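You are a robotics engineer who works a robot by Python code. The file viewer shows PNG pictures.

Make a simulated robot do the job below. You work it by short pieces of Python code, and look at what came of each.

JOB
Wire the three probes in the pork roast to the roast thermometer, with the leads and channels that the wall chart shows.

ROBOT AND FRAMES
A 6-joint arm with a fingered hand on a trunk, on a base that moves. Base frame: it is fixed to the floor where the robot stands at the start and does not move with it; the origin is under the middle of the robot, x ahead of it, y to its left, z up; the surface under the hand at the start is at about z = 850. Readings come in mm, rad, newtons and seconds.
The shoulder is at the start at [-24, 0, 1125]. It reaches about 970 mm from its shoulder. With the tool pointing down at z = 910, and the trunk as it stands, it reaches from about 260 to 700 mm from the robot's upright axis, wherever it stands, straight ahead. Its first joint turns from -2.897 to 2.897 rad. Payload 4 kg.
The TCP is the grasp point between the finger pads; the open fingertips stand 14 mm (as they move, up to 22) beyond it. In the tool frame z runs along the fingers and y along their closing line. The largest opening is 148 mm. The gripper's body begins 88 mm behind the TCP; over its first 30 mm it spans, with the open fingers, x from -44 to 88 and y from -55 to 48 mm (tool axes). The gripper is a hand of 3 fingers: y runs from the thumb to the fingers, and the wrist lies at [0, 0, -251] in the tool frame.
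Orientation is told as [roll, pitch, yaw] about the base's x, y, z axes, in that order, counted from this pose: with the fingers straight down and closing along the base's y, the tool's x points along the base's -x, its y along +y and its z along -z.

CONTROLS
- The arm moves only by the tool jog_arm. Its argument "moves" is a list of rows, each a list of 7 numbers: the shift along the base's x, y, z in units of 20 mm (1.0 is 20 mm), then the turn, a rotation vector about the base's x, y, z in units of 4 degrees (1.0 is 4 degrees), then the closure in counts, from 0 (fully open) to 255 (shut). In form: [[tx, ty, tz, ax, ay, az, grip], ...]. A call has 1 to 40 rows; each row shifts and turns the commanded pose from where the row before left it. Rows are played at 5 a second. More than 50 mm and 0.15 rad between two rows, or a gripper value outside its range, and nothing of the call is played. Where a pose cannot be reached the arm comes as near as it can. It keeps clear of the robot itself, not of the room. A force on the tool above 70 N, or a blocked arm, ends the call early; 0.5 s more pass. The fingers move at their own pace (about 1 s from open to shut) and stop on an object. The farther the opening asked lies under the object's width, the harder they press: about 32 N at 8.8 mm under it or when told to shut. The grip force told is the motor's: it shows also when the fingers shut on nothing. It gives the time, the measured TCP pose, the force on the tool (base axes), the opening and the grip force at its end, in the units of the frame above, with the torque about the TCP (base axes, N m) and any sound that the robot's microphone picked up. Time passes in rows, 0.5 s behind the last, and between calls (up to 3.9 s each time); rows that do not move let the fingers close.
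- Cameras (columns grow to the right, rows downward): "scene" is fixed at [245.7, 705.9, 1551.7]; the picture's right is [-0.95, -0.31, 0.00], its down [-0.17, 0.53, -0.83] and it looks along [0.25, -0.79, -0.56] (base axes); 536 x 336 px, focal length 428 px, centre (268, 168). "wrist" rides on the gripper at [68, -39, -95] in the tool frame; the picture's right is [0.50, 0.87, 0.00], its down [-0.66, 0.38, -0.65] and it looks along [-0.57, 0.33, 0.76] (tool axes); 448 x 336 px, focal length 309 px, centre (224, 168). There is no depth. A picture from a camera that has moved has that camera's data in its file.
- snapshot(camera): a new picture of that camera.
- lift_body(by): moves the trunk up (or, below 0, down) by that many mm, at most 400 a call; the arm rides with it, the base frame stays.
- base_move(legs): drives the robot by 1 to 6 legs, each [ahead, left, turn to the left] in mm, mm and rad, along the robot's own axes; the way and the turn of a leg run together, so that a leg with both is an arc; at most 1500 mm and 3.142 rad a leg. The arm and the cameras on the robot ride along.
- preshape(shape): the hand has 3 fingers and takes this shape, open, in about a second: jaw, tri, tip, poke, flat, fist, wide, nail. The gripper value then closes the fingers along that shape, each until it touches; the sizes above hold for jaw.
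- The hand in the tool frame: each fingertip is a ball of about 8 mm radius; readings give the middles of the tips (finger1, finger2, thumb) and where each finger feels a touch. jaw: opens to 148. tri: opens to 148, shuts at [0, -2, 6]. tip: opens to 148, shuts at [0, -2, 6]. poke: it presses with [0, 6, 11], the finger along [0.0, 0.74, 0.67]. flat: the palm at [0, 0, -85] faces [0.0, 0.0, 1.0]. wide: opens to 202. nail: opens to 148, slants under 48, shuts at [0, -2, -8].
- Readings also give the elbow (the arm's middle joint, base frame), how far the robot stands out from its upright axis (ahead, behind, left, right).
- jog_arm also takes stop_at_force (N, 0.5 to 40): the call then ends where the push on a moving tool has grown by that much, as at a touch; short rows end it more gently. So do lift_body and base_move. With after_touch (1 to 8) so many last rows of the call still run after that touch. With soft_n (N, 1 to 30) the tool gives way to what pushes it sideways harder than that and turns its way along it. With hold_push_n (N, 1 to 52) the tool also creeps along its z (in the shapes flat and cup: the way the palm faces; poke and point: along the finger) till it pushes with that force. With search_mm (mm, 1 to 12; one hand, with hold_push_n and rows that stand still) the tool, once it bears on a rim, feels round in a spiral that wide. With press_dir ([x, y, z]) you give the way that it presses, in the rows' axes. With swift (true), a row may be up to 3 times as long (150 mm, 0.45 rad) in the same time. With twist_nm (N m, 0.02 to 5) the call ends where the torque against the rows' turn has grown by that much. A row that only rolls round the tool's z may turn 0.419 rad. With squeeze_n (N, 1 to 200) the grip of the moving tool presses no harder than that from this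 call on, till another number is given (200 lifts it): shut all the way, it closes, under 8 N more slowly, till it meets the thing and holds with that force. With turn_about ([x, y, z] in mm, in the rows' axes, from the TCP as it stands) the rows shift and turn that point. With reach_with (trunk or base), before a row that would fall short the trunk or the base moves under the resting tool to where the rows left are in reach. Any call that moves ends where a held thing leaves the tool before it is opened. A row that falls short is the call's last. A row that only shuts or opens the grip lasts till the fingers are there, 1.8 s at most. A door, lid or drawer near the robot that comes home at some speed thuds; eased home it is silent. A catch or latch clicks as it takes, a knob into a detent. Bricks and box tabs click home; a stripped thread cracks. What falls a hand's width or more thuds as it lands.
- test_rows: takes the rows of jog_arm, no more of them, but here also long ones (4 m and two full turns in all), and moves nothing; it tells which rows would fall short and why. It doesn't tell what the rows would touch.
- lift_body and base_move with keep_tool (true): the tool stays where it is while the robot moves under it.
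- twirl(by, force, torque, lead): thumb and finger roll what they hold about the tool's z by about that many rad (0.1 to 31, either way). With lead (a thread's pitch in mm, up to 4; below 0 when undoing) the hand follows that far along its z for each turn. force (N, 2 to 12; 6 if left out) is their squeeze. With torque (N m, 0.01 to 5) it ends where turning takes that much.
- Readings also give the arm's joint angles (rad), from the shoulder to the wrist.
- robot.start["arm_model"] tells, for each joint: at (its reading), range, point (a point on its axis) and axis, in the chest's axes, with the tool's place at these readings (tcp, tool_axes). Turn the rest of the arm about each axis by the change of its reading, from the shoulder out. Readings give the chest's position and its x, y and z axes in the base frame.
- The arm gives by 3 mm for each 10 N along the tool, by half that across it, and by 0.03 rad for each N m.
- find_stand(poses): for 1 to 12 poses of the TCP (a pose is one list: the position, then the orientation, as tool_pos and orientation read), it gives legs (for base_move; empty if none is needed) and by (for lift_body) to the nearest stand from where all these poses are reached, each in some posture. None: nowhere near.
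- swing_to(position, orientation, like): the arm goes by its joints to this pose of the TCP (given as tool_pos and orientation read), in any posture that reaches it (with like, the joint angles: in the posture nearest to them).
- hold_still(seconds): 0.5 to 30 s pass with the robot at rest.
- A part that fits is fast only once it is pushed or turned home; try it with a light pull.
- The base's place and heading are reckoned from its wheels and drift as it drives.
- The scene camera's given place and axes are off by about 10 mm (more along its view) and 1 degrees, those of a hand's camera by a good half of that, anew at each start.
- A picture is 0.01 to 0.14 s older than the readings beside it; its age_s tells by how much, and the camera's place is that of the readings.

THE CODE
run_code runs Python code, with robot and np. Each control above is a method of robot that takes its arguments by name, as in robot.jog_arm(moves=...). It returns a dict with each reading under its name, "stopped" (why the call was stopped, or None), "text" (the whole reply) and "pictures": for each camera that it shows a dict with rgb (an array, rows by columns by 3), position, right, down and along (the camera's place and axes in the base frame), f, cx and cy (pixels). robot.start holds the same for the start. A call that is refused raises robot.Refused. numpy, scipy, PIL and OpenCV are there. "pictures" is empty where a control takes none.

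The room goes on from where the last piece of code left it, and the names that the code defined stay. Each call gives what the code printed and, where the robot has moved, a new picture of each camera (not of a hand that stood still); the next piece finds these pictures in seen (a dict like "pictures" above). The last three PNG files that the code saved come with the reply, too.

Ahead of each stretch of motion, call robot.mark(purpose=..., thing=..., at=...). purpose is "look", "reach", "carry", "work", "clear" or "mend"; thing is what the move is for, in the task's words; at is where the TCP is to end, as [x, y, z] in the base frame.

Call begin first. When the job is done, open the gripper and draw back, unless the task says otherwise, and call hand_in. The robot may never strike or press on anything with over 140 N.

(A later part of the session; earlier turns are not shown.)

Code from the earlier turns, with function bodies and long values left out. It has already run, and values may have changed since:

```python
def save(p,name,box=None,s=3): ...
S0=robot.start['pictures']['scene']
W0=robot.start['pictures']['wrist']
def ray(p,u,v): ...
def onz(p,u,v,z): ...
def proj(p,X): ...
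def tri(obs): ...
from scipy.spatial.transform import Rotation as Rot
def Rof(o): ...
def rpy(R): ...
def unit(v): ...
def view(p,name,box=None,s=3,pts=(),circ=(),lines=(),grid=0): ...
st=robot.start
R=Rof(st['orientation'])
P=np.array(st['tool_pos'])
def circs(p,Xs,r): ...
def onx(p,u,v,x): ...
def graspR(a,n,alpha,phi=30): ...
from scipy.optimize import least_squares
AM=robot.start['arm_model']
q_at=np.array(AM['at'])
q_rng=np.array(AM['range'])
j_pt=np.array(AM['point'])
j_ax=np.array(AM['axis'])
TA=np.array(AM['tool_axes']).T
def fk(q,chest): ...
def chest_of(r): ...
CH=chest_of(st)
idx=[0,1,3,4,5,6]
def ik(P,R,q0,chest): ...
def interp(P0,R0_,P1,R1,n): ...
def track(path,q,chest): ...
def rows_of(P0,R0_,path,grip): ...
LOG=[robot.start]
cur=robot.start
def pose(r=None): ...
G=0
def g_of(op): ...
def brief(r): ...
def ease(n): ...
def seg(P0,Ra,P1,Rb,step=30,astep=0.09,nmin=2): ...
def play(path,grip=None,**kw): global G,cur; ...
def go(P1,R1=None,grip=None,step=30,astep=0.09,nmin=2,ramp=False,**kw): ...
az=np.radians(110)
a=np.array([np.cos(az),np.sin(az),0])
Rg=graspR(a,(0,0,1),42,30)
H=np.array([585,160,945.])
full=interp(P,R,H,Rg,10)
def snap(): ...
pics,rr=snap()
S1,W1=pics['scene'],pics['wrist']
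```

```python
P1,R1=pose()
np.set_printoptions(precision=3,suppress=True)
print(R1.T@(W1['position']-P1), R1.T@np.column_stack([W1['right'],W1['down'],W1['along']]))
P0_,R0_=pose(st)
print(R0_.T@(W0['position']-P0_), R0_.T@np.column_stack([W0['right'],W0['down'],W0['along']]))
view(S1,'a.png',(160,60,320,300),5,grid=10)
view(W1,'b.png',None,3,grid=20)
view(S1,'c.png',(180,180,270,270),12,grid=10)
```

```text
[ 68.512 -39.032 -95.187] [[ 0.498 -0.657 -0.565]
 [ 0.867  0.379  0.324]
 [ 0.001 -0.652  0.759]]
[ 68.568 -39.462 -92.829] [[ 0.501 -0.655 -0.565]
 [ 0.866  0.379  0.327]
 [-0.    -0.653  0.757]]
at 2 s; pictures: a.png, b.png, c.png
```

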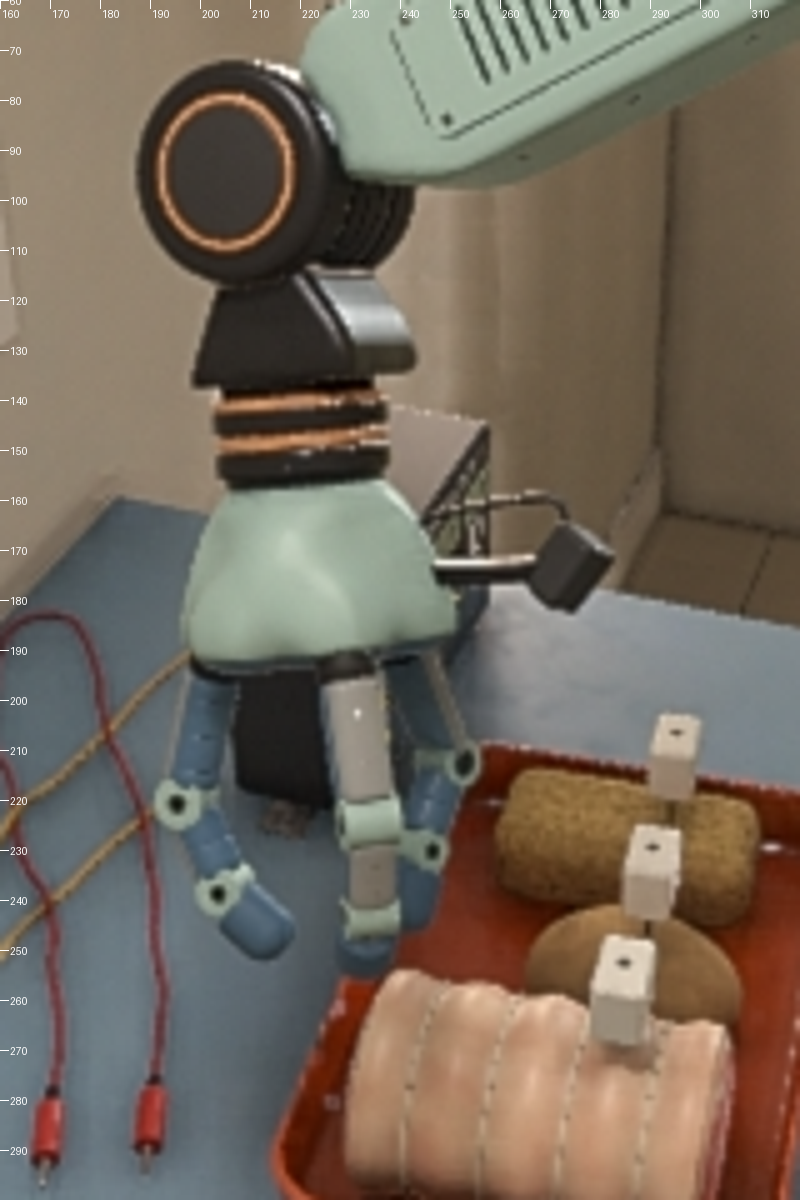

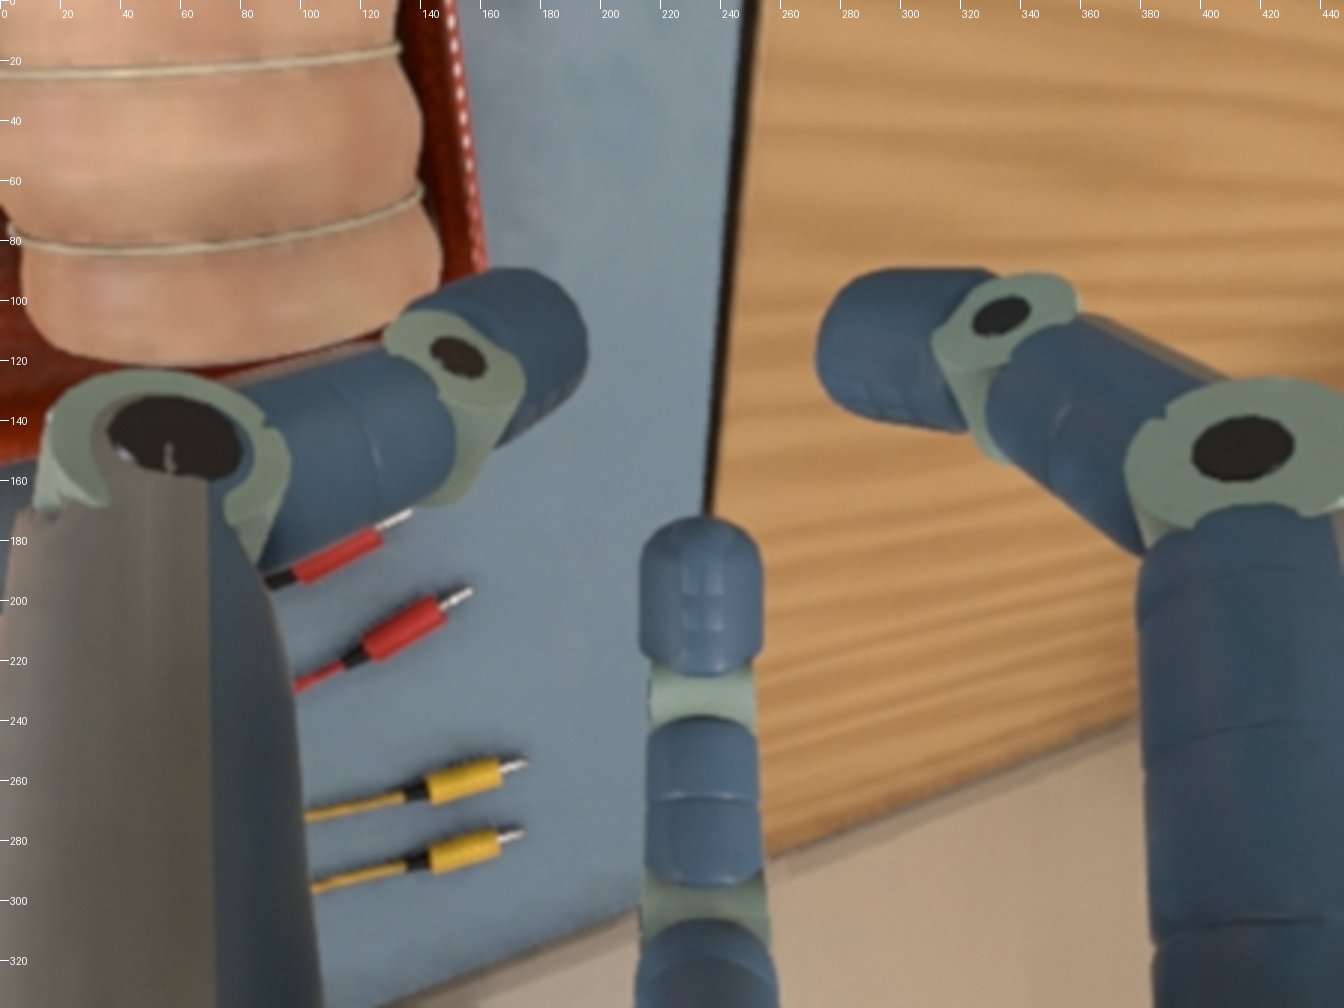

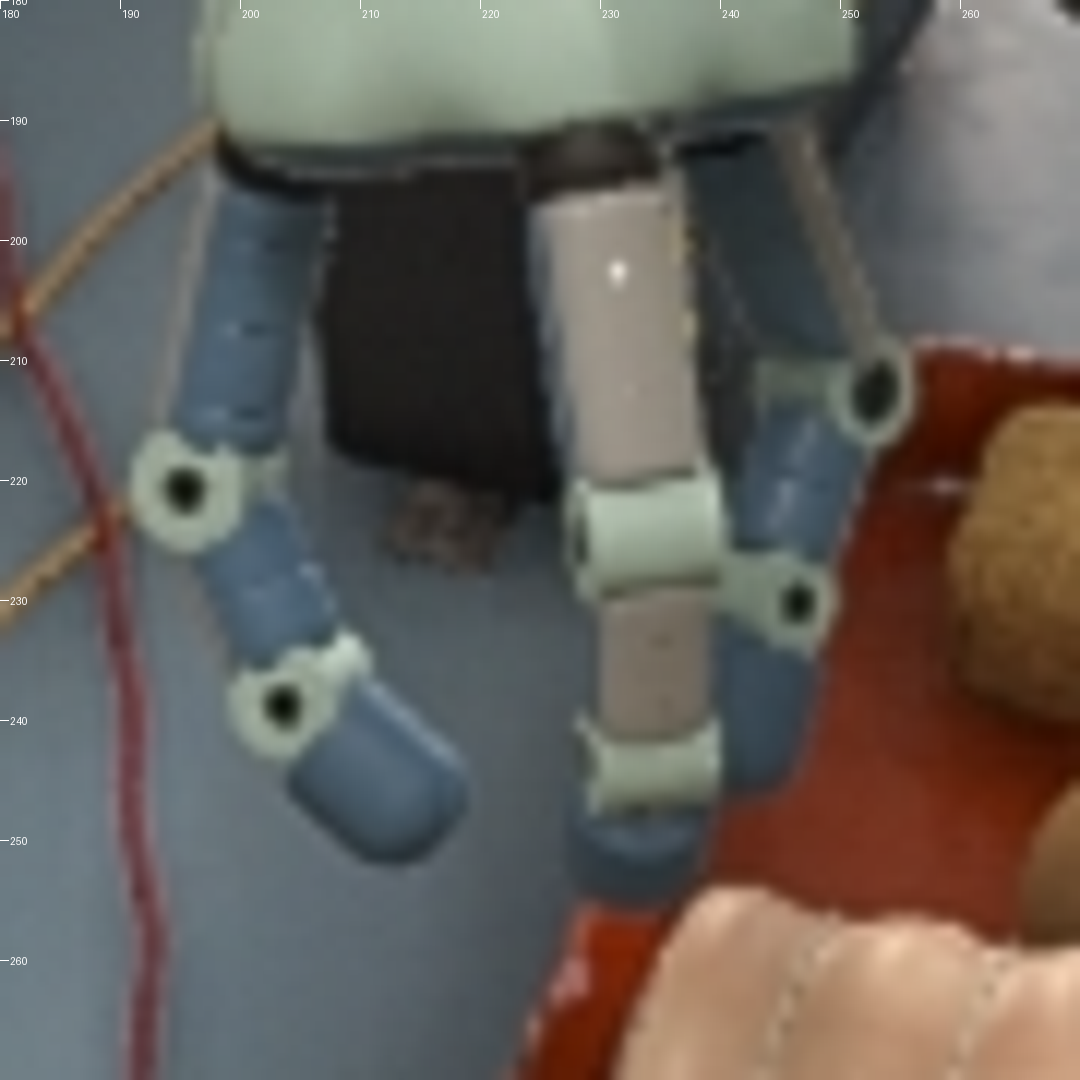

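```python
view(W1,'a.png',(80,160,190,310),8,grid=10)
view(W0,'b.png',(35,105,145,240),9,grid=10)
view(S1,'c.png',(95,255,215,310),12,grid=10)
```

```text
at 2 s; pictures: a.png, b.png, c.png
```

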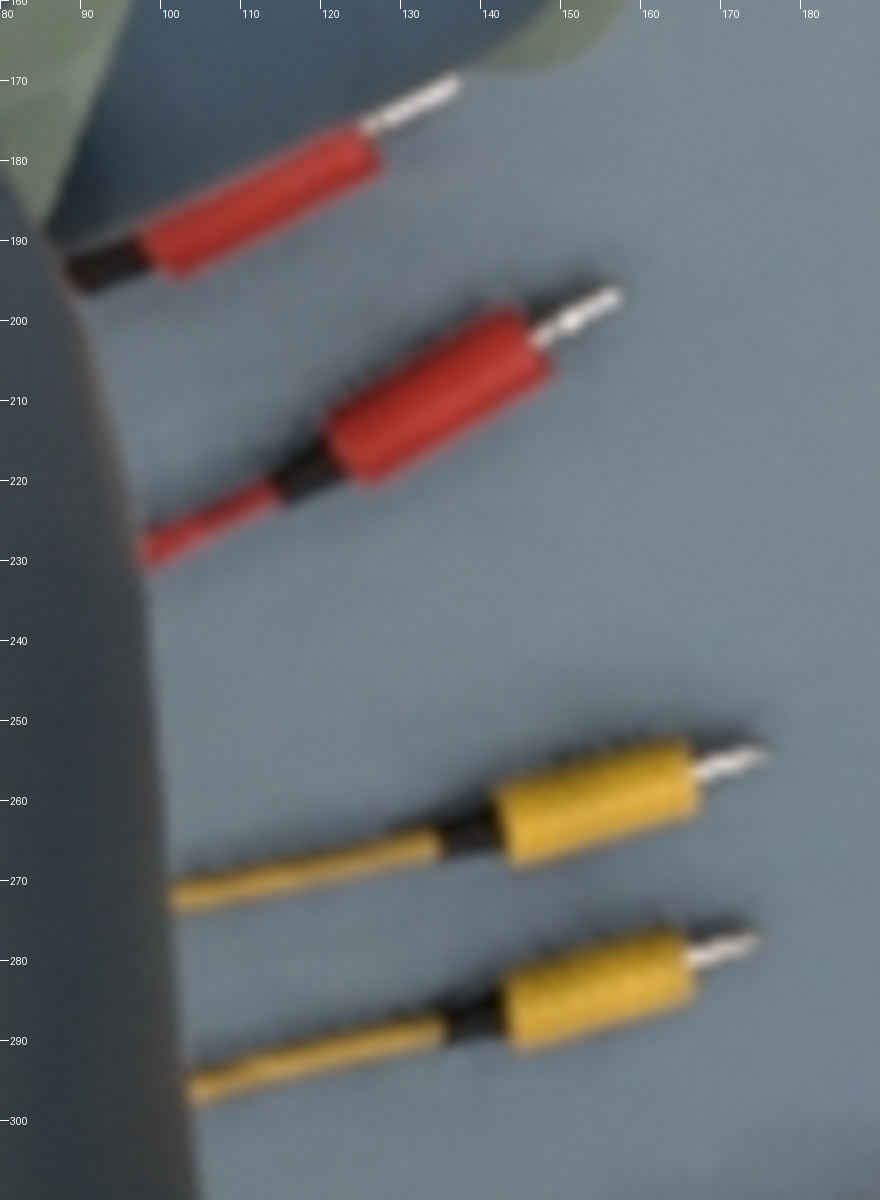

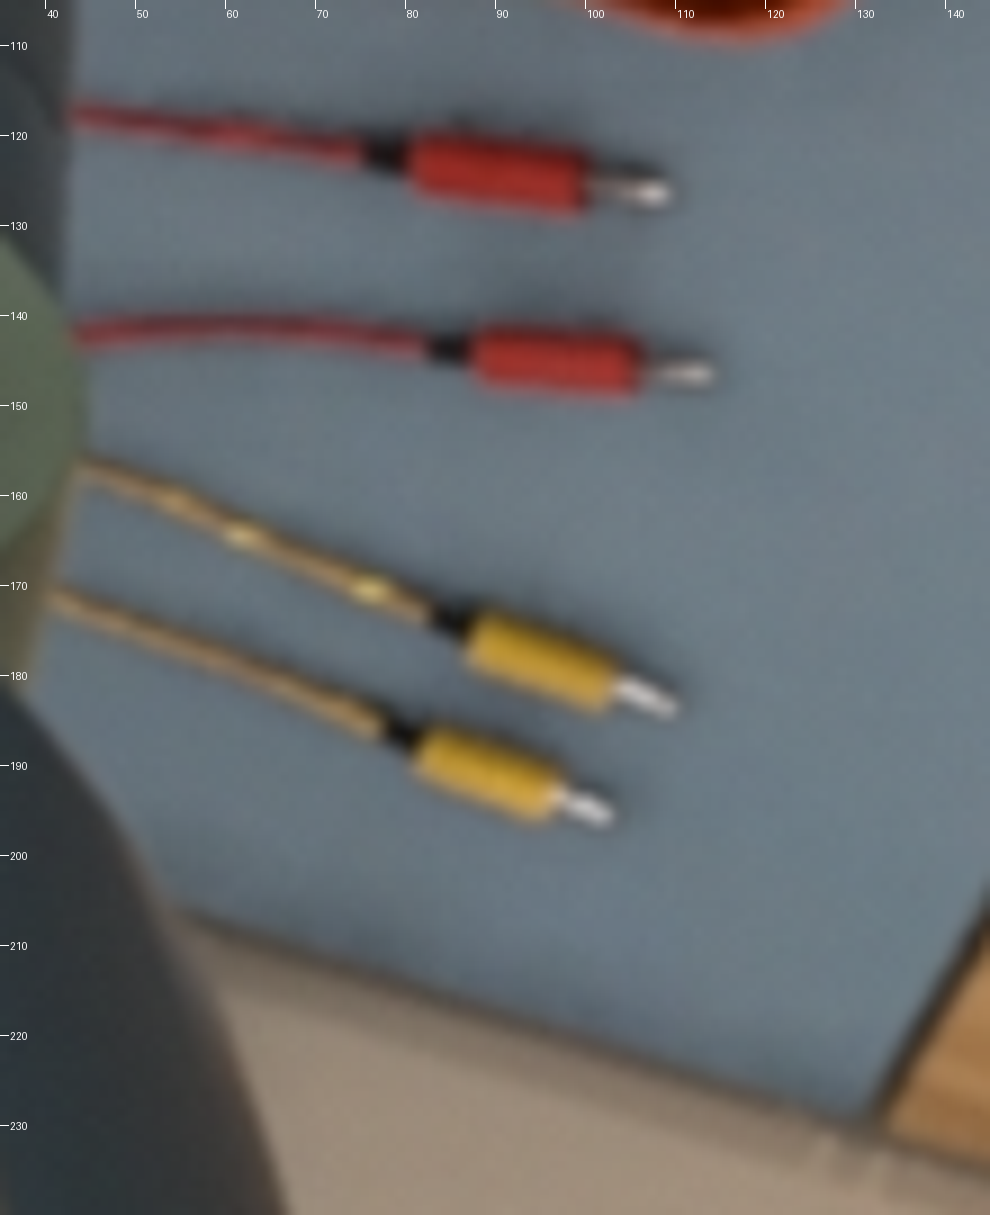

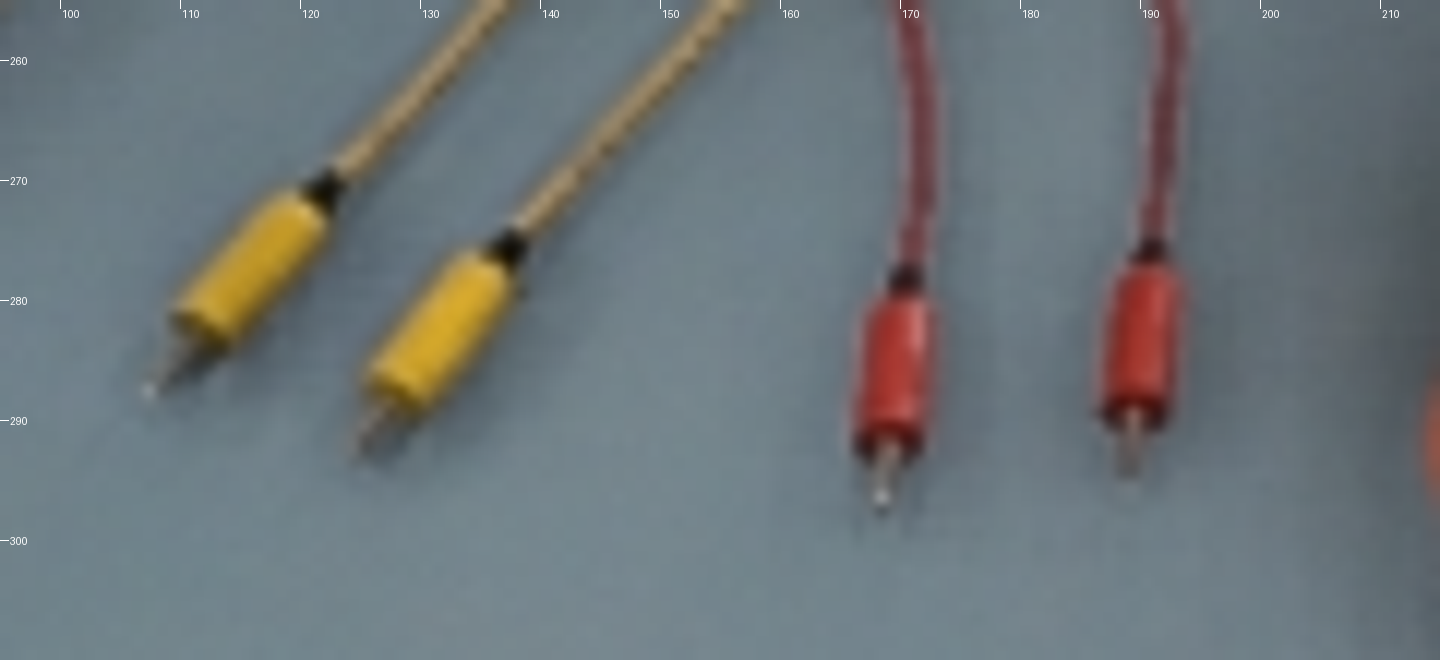

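```python
def px(box,s,x,y): return (box[0]+x/s,box[1]+y/s)
VIEWS={}   # name -> (pic, kind, toolP, toolR)
def addview(n,p,kind,r=None):
    P_,R_=pose(r); VIEWS[n]=(p,kind,P_,R_)
addview('W0',W0,'w',st);addview('S0',S0,'s',st);addview('W1',W1,'w');addview('S1',S1,'s')
OBS=[]  # (view, point, u, v, sigma)
def ob(v,box,s,d,sig=0.5):
    for k,(x,y) in d.items(): OBS.append((v,k,*px(box,s,x,y),sig))
ob('W1',(80,160),8,dict(r2tail=(72,282),r1tip=(622,292),r1tail=(278,490),y2tip=(768,752),y2tail=(440,843),y1tip=(760,938),y1tail=(443,1028)))
ob('W0',(35,105),9,dict(r2tip=(672,194),r2tail=(365,154),r1tip=(715,374),r1tail=(427,347),y2tip=(679,711),y2tail=(432,614),y1tip=(613,818),y1tail=(384,728)))
ob('S1',(95,255),12,dict(y1tip=(148,390),y1tail=(335,178),y2tip=(357,455),y2tail=(520,237),r1tip=(881,500),r1tail=(908,266),r2tip=(1127,470),r2tail=(1153,240)))
ob('W0',(0,0),3,dict(pork=(206,105)));ob('S0',(230,150),7,dict(pork=(384,717)))
# knuckle dots: (view, state, finger azimuth, knuckle, u, v)
KN=[('W1','B',-90,2,458/3,357/3),('W1','B',30,1,1243/3,448/3),('W1','B',30,2,1001/3,315/3),('W1','B',-90,1,175/3,437/3),
    ('S1','B',150,1,*px((180,180),12,185,490)),('S1','B',150,2,*px((180,180),12,283,706)),('S1','B',-90,1,*px((180,180),12,876,392)),('S1','B',-90,2,*px((180,180),12,797,602)),
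    ('S0','A',150,1,*px((230,150),7,340,414)),('S0','A',150,2,*px((230,150),7,272,558)),('S0','A',30,1,*px((230,150),7,955,548)),('S0','A',30,2,*px((230,150),7,984,722)),('W0','A',-90,2,40/3,178/3)]
CL=[('W1',[-22,12.7,6.7],234.0),('W1',[-42,24.25,-39],235.0),('W0',[-70.8,40.8,5.8],696/3)]
def corr(p,d):
    B=np.column_stack([p['right'],p['down'],p['along']]);B2=B@Rot.from_rotvec(d[3:6]).as_matrix()
    q=dict(p);q['position']=p['position']+B@d[:3];q['right'],q['down'],q['along']=B2.T
    return q
CAL={'w':np.zeros(6),'s':np.zeros(6)}
PTS={}
def BA(extra=None,verbose=True):
    names=sorted({o[1] for o in OBS});vn=list(VIEWS)
    X0=[]
    for n in names:
        if n not in PTS:
            oo=[(corr(VIEWS[o[0]][0],CAL[VIEWS[o[0]][1]]),o[2],o[3]) for o in OBS if o[1]==n]
            PTS[n]=tri(oo)[0] if len(oo)>1 else onz(*oo[0],857)
        X0+=list(PTS[n])
    wv=[v for v in vn if VIEWS[v][1]=='w']
    x0=np.r_[CAL['w'],CAL['s'],[48,-39,37,-7,65,-45,82,-12,10,10],np.zeros(6*len(wv)),X0]
    def f(x,rep=False):
        cal={'w':x[:6],'s':x[6:12]};k=x[12:22];dv=x[22:22+6*len(wv)].reshape(-1,6);X=dict(zip(names,x[22+6*len(wv):].reshape(-1,3)))
        cams={v:corr(VIEWS[v][0],cal[VIEWS[v][1]]) for v in vn}
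        cw=dict(cams)
        for v,d in zip(wv,dv): cw[v]=corr(cams[v],d)
        r=[x[:3]/5,x[3:6]/0.01,x[6:9]/12,x[9:12]/0.02,(dv[:,:3]/0.4).ravel(),(dv[:,3:]/0.0012).ravel()]
        for v,n,u,w,sg in OBS:
            e=proj(cw[v],X[n])-[u,w];r.append(e/sg)
            if rep and np.abs(e).max()>1.0: print('  ',v,n,e)
        for v,s_,azf,kn,u,w in KN:
            _,_,P_,R_=VIEWS[v];rho,z=k[(0 if s_=='B' else 4)+(kn-1)*2:][:2];an=np.radians(azf)
            er=np.array([np.cos(an),np.sin(an),0]);et=np.array([-np.sin(an),np.cos(an),0]);c=er*rho+[0,0,z]
            sg=np.sign((R_.T@(cams[v]['position']-P_)-c)@et);Xw=P_+R_@(c+et*sg*k[7+kn])
            e=proj(cams[v],Xw)-[u,w];dep=(Xw-cams[v]['position'])@cams[v]['along'];r.append(e/np.hypot(0.5,0.8*cams[v]['f']/dep))
            if rep>1: print('  kn',v,azf,kn,e)
        for v,c,u in CL:
            _,_,P_,R_=VIEWS[v];r.append([(proj(cams[v],P_+R_@np.array(c))[0]-u)/1.2])
        r.append((k[8:]-10)/1.)
        zs=[X[n][2] for n in names if n.endswith(('tip','tail'))];r.append((np.array(zs)-np.mean(zs))/0.7)
        if extra: r.append(extra(X))
        if rep: return cal,k,X,cw
        return np.concatenate([np.ravel(a) for a in r])
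    s=least_squares(f,x0,loss='soft_l1',x_scale='jac')
    cal,k,X,cw=f(s.x,2 if verbose==2 else 1);CAL.update(cal);PTS.update(X)
    sd=np.sqrt(np.diag(np.linalg.pinv(s.jac.T@s.jac)))
    if verbose:
        print('cost',s.cost,'w',cal['w'],'sd',sd[:6],'\ns',cal['s'],'\nk',k)
        for i,n in enumerate(names): print(n,X[n].round(1),sd[22+6*len(wv)+3*i:][:3].round(1))
BA(verbose=2)
```

```text
kn W1 -90 2 [-5.679 -8.383]
  kn W1 30 1 [ 3.584 -1.175]
  kn W1 30 2 [-4.061  5.935]
  kn W1 -90 1 [9.444 1.471]
  kn S1 150 1 [-0.844 -0.038]
  kn S1 150 2 [ 0.461 -1.437]
  kn S1 -90 1 [-0.422  0.102]
  kn S1 -90 2 [1.783 0.555]
  kn S0 150 1 [-0.084  0.117]
  kn S0 150 2 [0.333 0.272]
  kn S0 30 1 [-0.038 -0.133]
  kn S0 30 2 [-0.164  0.014]
  kn W0 -90 2 [-1.206  0.173]
cost 19.78897038152178 w [-3.983 -0.122 -2.659 -0.012 -0.008 -0.004] sd [0.752 2.625 3.649 0.005 0.004 0.006] 
s [-0.113  1.074  9.821  0.007  0.005 -0.011] 
k [ 54.006 -38.578  39.893  -9.071  66.991 -44.073  77.986 -11.951  10.035
   9.491]
pork [388.2 146.  980.5] [1.6 1.9 3.9]
r1tail [625.1 169.6 854.8] [2.5 2.3 3. ]
r1tip [605.1 216.4 854.7] [2.3 2.1 2.9]
r2tail [588.1 149.6 854.6] [2.2 2.4 3. ]
r2tip [568.9 198.4 854.9] [2.2 2.1 3. ]
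y1tail [731.7 183.9 854.7] [3.4 2.5 3. ]
y1tip [734.5 234.2 854.6] [3.4 2.3 2.9]
y2tail [693.5 185.6 855. ] [3.1 2.4 3. ]
y2tip [694.2 235.9 855. ] [3.2 2.2 2.9]
at 2 s; pictures: none, as the robot has not moved
```

```python
CAMT=np.array([68.5,-39.1,-95.1]);CAMR=R1.T@np.column_stack([W1['right'],W1['down'],W1['along']])
def camat(P_,R_):
    B=R_@CAMR
    return corr(dict(position=P_+R_@CAMT,right=B[:,0],down=B[:,1],along=B[:,2],f=308.6,cx=224.,cy=168.,rgb=W1['rgb']),CAL['w'])
TH=np.array([np.cos(np.radians(30)),np.sin(np.radians(30)),0]);SH=np.cross([0,0,1],TH)
PIN=-8.1*TH+np.array([0,0,6.])
tail,tip=PTS['r2tail'],PTS['r2tip'];a=unit((tip-tail)*[1,1,0])
Rg=graspR(a,(0,0,1),44,30)
gp=tail+a*16+[0,0,3.5]
Pg=gp-Rg@PIN
print(Pg)
ls=[]
for back,up in [(0,0),(30,10),(50,10),(70,15)]:
    Ph=Pg-Rg[:,2]*back+[0,0,up]
    c=camat(Ph,Rg);ls.append([proj(c,tail),proj(c,tip)]);print(Ph,ls[-1],[proj(c,PTS[k]) for k in('r1tail','r1tip','y2tip','y1tip')], 'wrist',Ph-251*Rg[:,2])
view(W1,'a.png',None,2,lines=ls)
S=corr(S1,CAL['s'])
for n,u,v in [('bl',207.3,217.5),('bf',232.3,222.7),('far',258,180)]: print(n,onz(S,u,v,849))
for n,u,v,x in [('tl',204.5,179.5,640),('tf',230.5,184.5,577)]: print(n,onx(S,u,v,x))
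```

```text
[581.771 165.743 868.093]
[581.771 165.743 868.093] [array([191.142, 183.723]), array([261.828, 101.412])] [array([244.108, 227.885]), array([296.659, 153.618]), array([333.203, 255.201]), array([336.71 , 296.724])] wrist [ 648.052   -2.205 1042.452]
[589.693 145.67  898.933] [array([186.089, 139.25 ]), array([245.182,  74.925])] [array([231.157, 182.231]), array([276.775, 122.462]), array([312.589, 217.498]), array([316.962, 256.587])] wrist [ 655.974  -22.279 1073.292]
[594.974 132.287 912.826] [array([189.659, 118.593]), array([243.839,  60.992])] [array([230.922, 160.935]), array([273.387, 106.775]), array([307.751, 199.145]), array([312.17 , 237.196])] wrist [ 661.255  -35.661 1087.185]
[600.255 118.905 931.719] [array([188.423, 100.98 ]), array([237.857,  49.841])] [array([226.296, 141.7  ]), array([265.647,  93.093]), array([298.985, 181.532]), array([303.602, 218.133])] wrist [ 666.537  -49.043 1106.078]
bl [637.162 -36.935 849.   ]
bf [570.852 -38.692 849.   ]
far [ 570.442 -230.83   849.   ]
tl [640.    -44.874 959.017]
tf [577.    -52.373 954.029]
at 2 s; pictures: a.png
```

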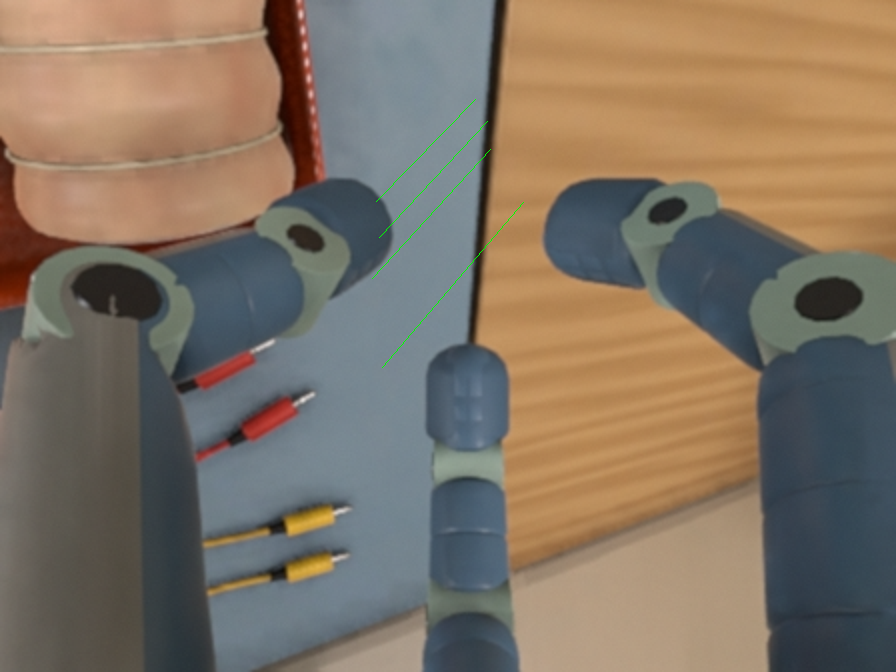

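```python
Ph=Pg-Rg[:,2]*30+[0,0,12]
r=go(Ph,Rg,g_of(30))
pics,_=snap();S2,W2=pics['scene'],pics['wrist'];addview('W2',W2,'w');addview('S2',S2,'s')
c=corr(W2,CAL['w'])
print(Ph,rpy(Rg))
P_,R_=pose();print(R_.T@(W2['position']-P_))
view(W2,'a.png',(170,50,340,280),5,grid=10,pts=[proj(c,PTS[k]) for k in PTS])
view(S2,'b.png',(120,140,280,310),7,grid=10)
```

```text
t: 4.6
tool_pos: [589.5, 147.2, 901.7]
orientation: [0.471, 0.672, -0.504]
wrist_force: [-0.3, -0.3, -0.1]
torque: [0.0, 0.05, -0.03]
gripper_width: 31.0
grip_force: 0.0
fingertips: [[20.1, 11.1, 6.3], [-20.0, 10.7, 5.6], [-0.3, -22.9, 5.6]]
joint angles: [0.03, 1.079, 0.0, 0.901, 0.726, 1.457, -1.178]
joints allow a turn about the tool's z of: [4.189, -1.745]
trunk travel left (down, up): [-275.0, 42.0]
chest position: [-53.8, 0.4, 1129.9]
log 2
[589.693 145.67  900.933] [ 0.478  0.673 -0.501]
[ 68.681 -42.307 -95.024]
at 5 s; pictures: scene, wrist, a.png, b.png
```

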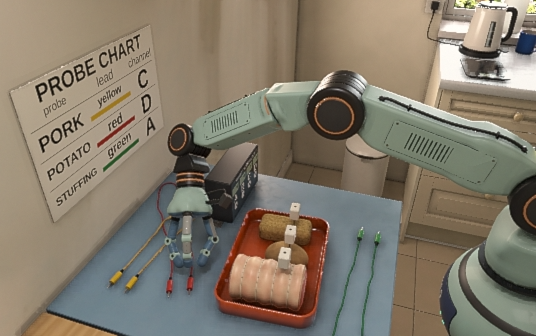

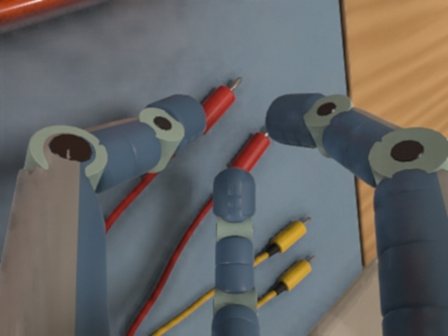

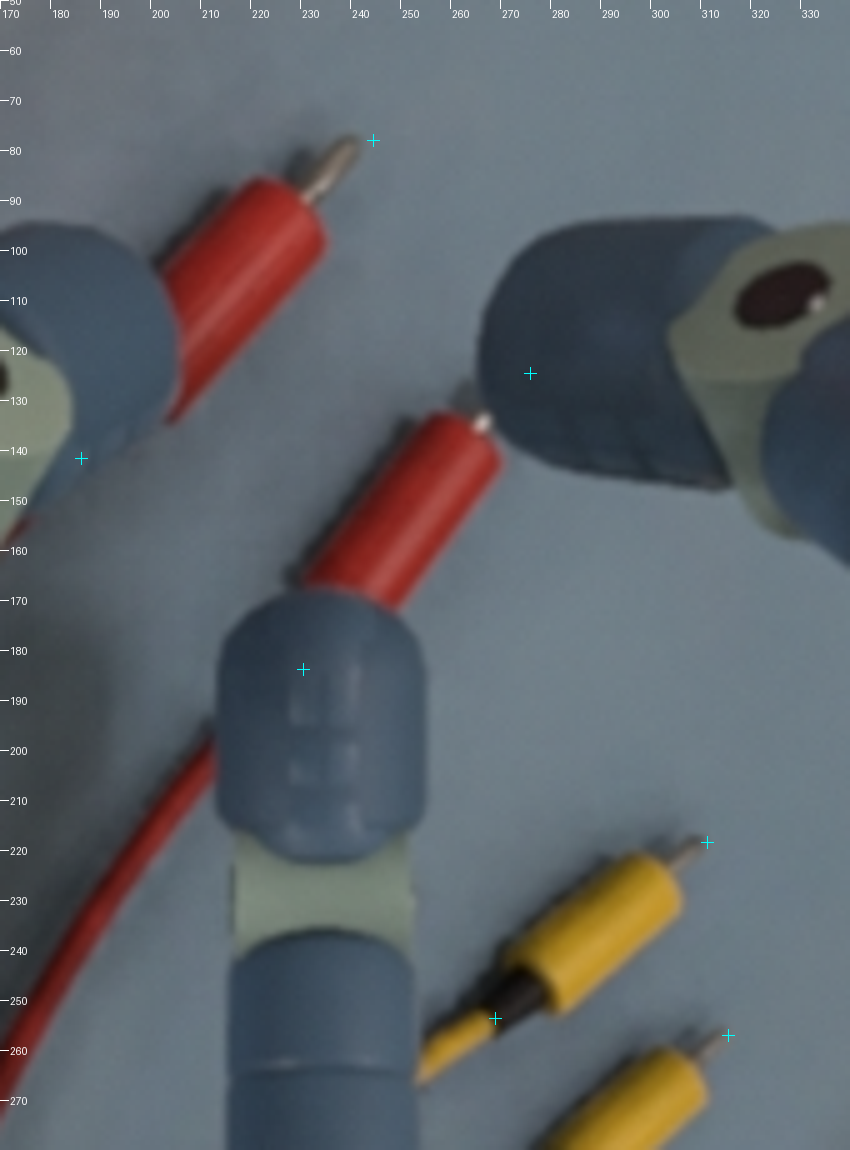

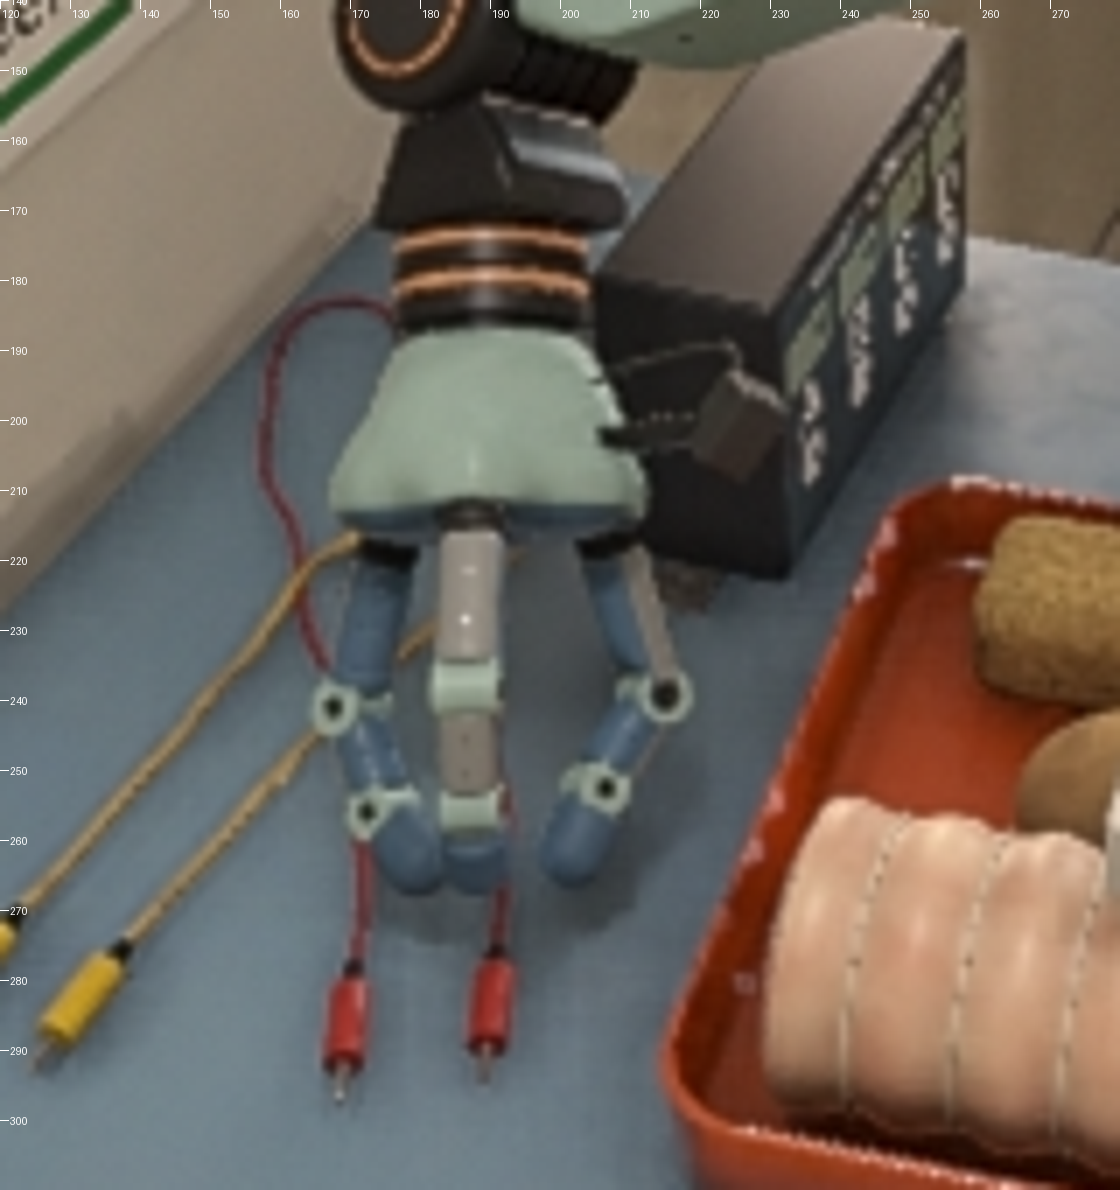

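```python
def rest(t=0.5):
    global cur
    cur=robot.hold_still(seconds=t);LOG.append(cur);return cur
r=rest();brief(r)
P_,R_=pose();print(R_.T@(W2['position']-P_),R_.T@np.column_stack([W2['right'],W2['down'],W2['along']]))
pics,_=snap();print(pics['wrist']['position'],W2['position'])
acc=np.mean([S0['rgb'],S1['rgb']],0).astype(np.uint8)
view(dict(rgb=acc),'a.png',(145,175,210,260),13,grid=10)
view(W2,'b.png',(230,200,330,310),10,grid=10)
view(W2,'c.png',(190,65,290,180),10,grid=10)
```

```text
t: 5.1
tool_pos: [589.8, 147.0, 901.4]
orientation: [0.471, 0.672, -0.504]
wrist_force: [0.2, -0.5, 0.3]
mean force: [0.1, -0.08, 0.36]
torque: [0.0, 0.01, 0.02]
gripper_width: 31.0
grip_force: 0.0
fingertips: [[20.1, 11.1, 6.3], [-20.0, 10.7, 5.6], [-0.3, -22.9, 5.6]]
joint angles: [0.03, 1.079, 0.0, 0.901, 0.726, 1.457, -1.18]
trunk travel left (down, up): [-275.0, 42.0]
chest position: [-53.9, 0.4, 1129.9]
[ 69.149 -42.275 -95.02 ] [[ 0.501 -0.655 -0.567]
 [ 0.866  0.379  0.327]
 [ 0.    -0.654  0.756]]
[539.2  82.5 995.4] [539.1  82.7 995.7]
at 5 s; pictures: scene, wrist, a.png, b.png, c.png
```

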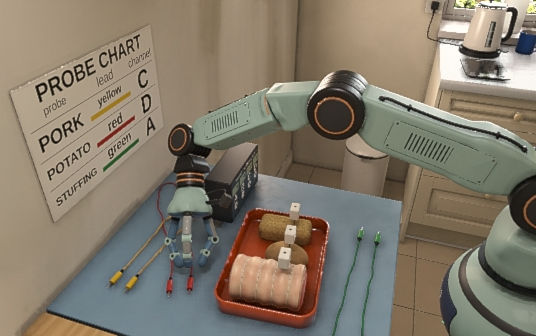

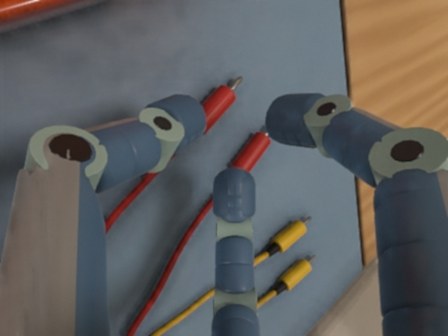

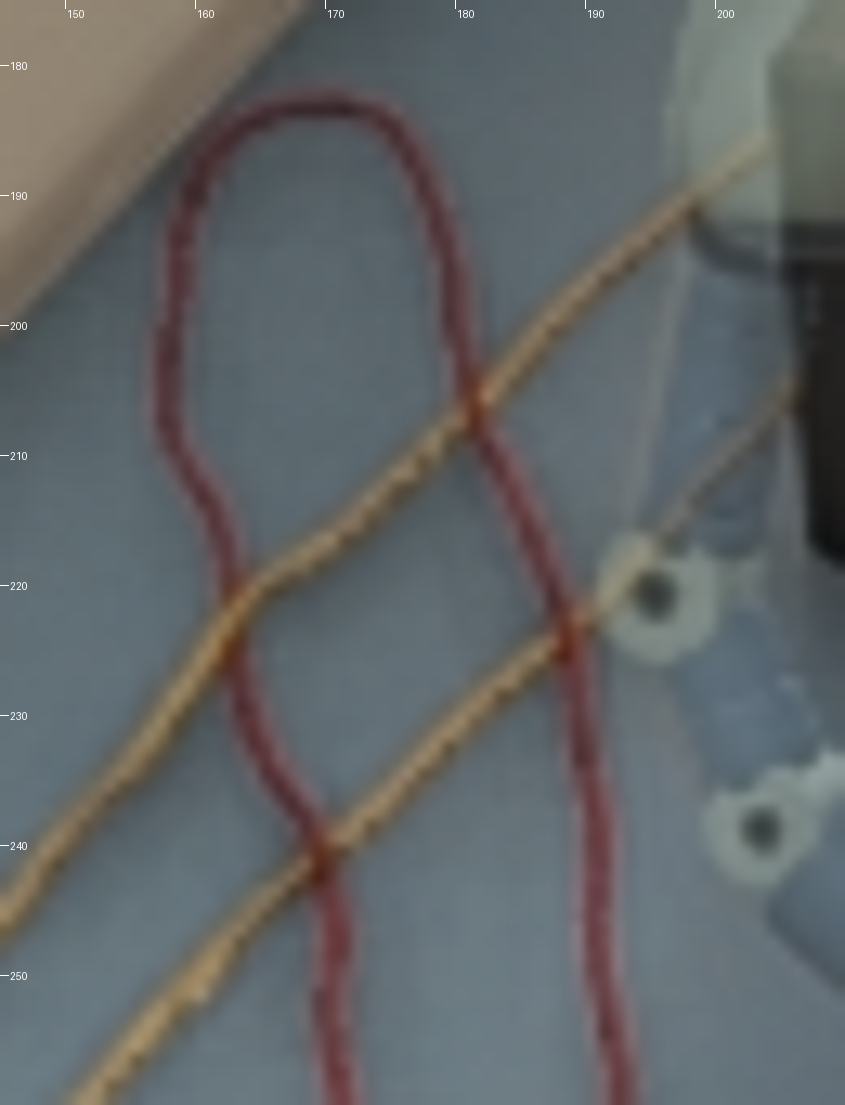

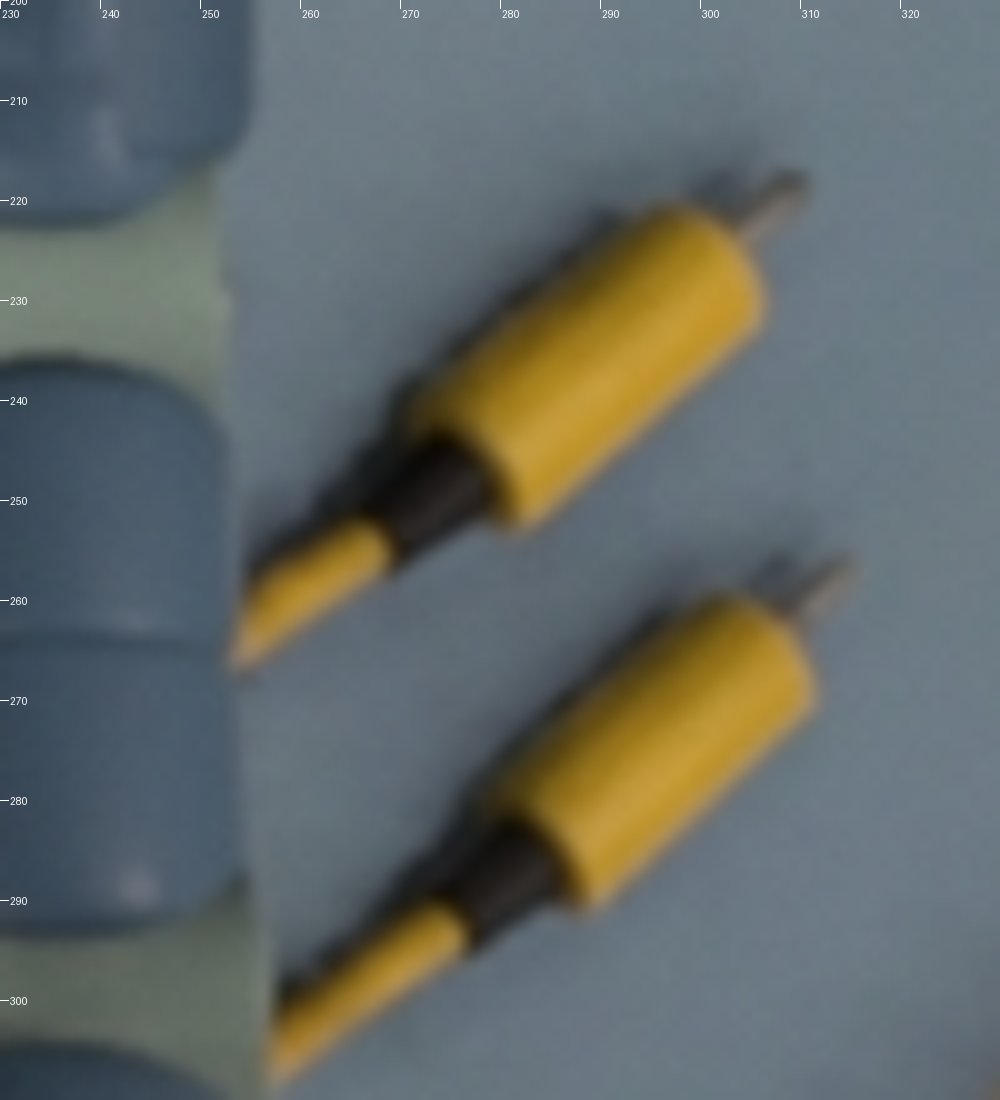

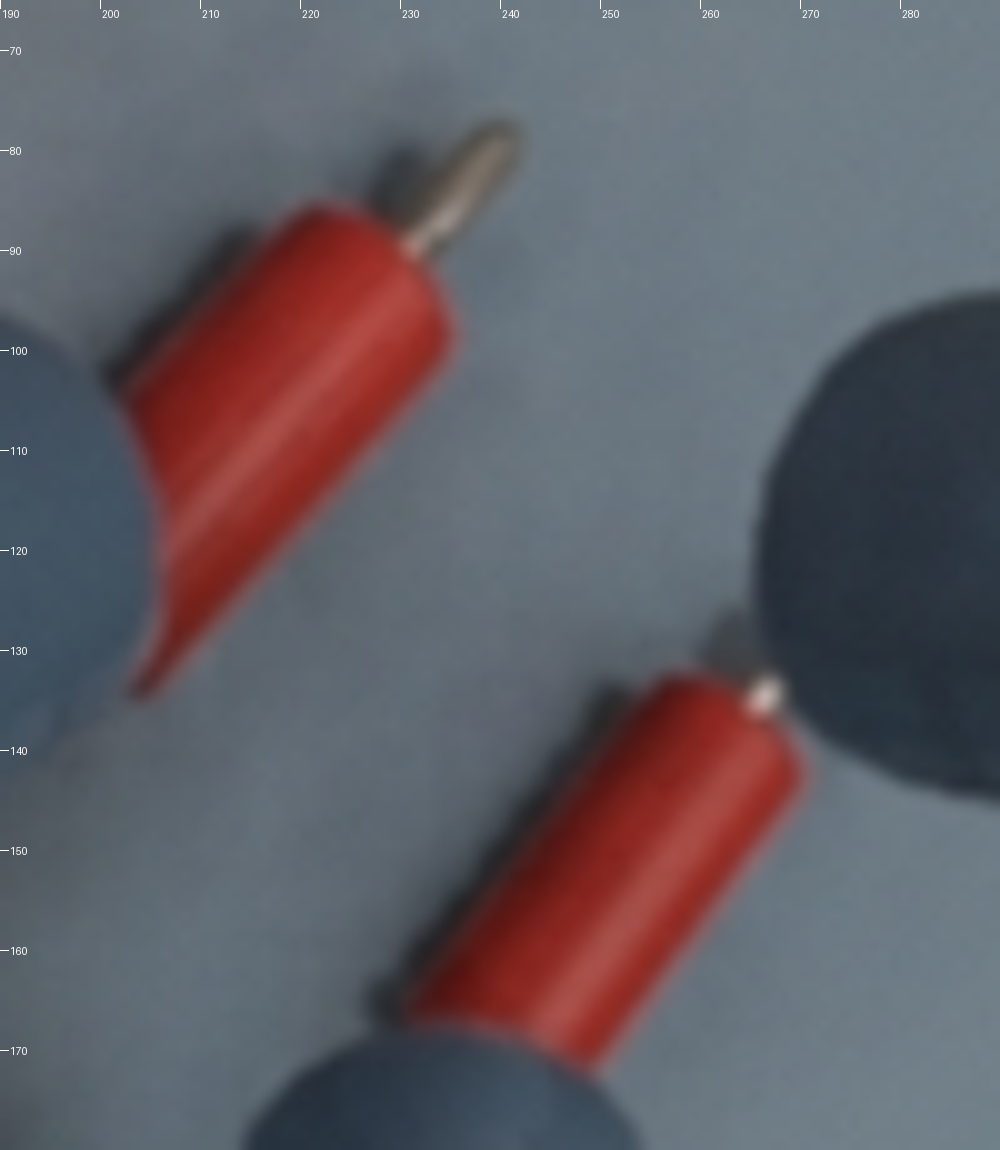

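```python
CAMT=np.array([68.3,-39.4,-95.0])
ex=np.array([0.5,0.866,0]);ez=unit([-0.566,0.327,0.757]);CAMR=np.column_stack([unit(ex),unit(np.cross(ez,ex)),ez])
def toolfromcam(p):
    B=np.column_stack([p['right'],p['down'],p['along']]);U,_,Vt=np.linalg.svd(B@CAMR.T);R_=U@Vt
    return p['position']-R_@CAMT,R_
for r_,w in [(LOG[0],W0),(LOG[1],W1),(LOG[2],W2),(LOG[3],pics['wrist'])]:
    pf,Rf,_=fk(r_['joint angles'],chest_of(r_));pc,Rc=toolfromcam(w);P_,R_=pose(r_)
    print(P_,'fk-',pf-P_,'cam-',pc-P_,'rot fk',Rot.from_matrix(Rf@R_.T).as_rotvec(),'rot cam',Rot.from_matrix(Rc@R_.T).as_rotvec())
print(full[5][0],Ph)
ob('W2',(230,200),10,dict(y2tip=(800,180),y2tail=(372,540),y1tip=(850,565),y1tail=(452,925)))
ob('W2',(190,65),10,dict(r2tip=(510,128)))
KN+=[('S2','B',150,1,*px((120,140),7,333,707)),('S2','B',150,2,*px((120,140),7,367,812)),('S2','B',-90,1,*px((120,140),7,665,694)),('S2','B',-90,2,*px((120,140),7,605,788))][:0]
BA(verbose=2)
```

```text
[ 304.3  265.9 1171. ] fk- [-0.071  0.034 -0.727] cam- [-0.336  0.007 -2.193] rot fk [0.001 0.002 0.   ] rot cam [0.    0.    0.001]
[ 474.1  202.4 1033.9] fk- [0.158 0.528 1.313] cam- [-0.263  0.103  0.094] rot fk [-0.001  0.002  0.001] rot cam [-0.002  0.003 -0.   ]
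[589.5 147.2 901.7] fk- [-1.035 -0.384 -0.313] cam- [-2.123 -1.793 -0.76 ] rot fk [-0.001  0.    -0.001] rot cam [-0.001 -0.001 -0.   ]
[589.8 147.  901.4] fk- [-1.435 -0.184 -0.012] cam- [-2.13  -1.844 -0.695] rot fk [-0.    -0.001  0.001] rot cam [-0.001 -0.003 -0.001]
[ 472.72  202.36 1035.4 ] [589.693 145.67  900.933]
  kn W1 -90 2 [-6.577 -7.738]
  kn W1 30 1 [ 3.076 -2.19 ]
  kn W1 30 2 [-5.196  5.743]
  kn W1 -90 1 [7.589 2.006]
  kn S1 150 1 [-1.076 -0.051]
  kn S1 150 2 [ 0.38  -1.449]
  kn S1 -90 1 [-0.606  0.05 ]
  kn S1 -90 2 [1.483 0.547]
  kn S0 150 1 [-0.08   0.155]
  kn S0 150 2 [0.375 0.346]
  kn S0 30 1 [-0.017 -0.169]
  kn S0 30 2 [-0.185 -0.029]
  kn W0 -90 2 [-1.38   0.119]
cost 21.67804233190723 w [-3.556 -0.835 -1.685 -0.012 -0.009  0.   ] sd [0.63  2.546 3.333 0.004 0.003 0.005] 
s [-1.463  2.643 10.     0.007  0.007 -0.01 ] 
k [ 54.059 -37.524  39.755  -7.979  67.08  -42.385  77.981 -10.038  10.032
   9.348]
pork [387.5 146.5 979.5] [1.4 1.7 3.6]
r1tail [624.4 169.4 853.6] [1.9 2.1 2.1]
r1tip [604.6 216.3 853.5] [1.8 1.9 2.1]
r2tail [587.4 149.7 853.4] [1.7 2.2 2.2]
r2tip [568.2 197.8 853.3] [1.4 1.9 2.1]
y1tail [731.1 183.3 853.6] [2.4 2.2 2.1]
y1tip [733.6 233.8 853.5] [2.4 2.1 2. ]
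y2tail [693.1 185.  853.5] [2.2 2.1 2.1]
y2tip [693.4 235.4 853.7] [2.1 2.  2. ]
at 5 s; pictures: none, as the robot has not moved
```

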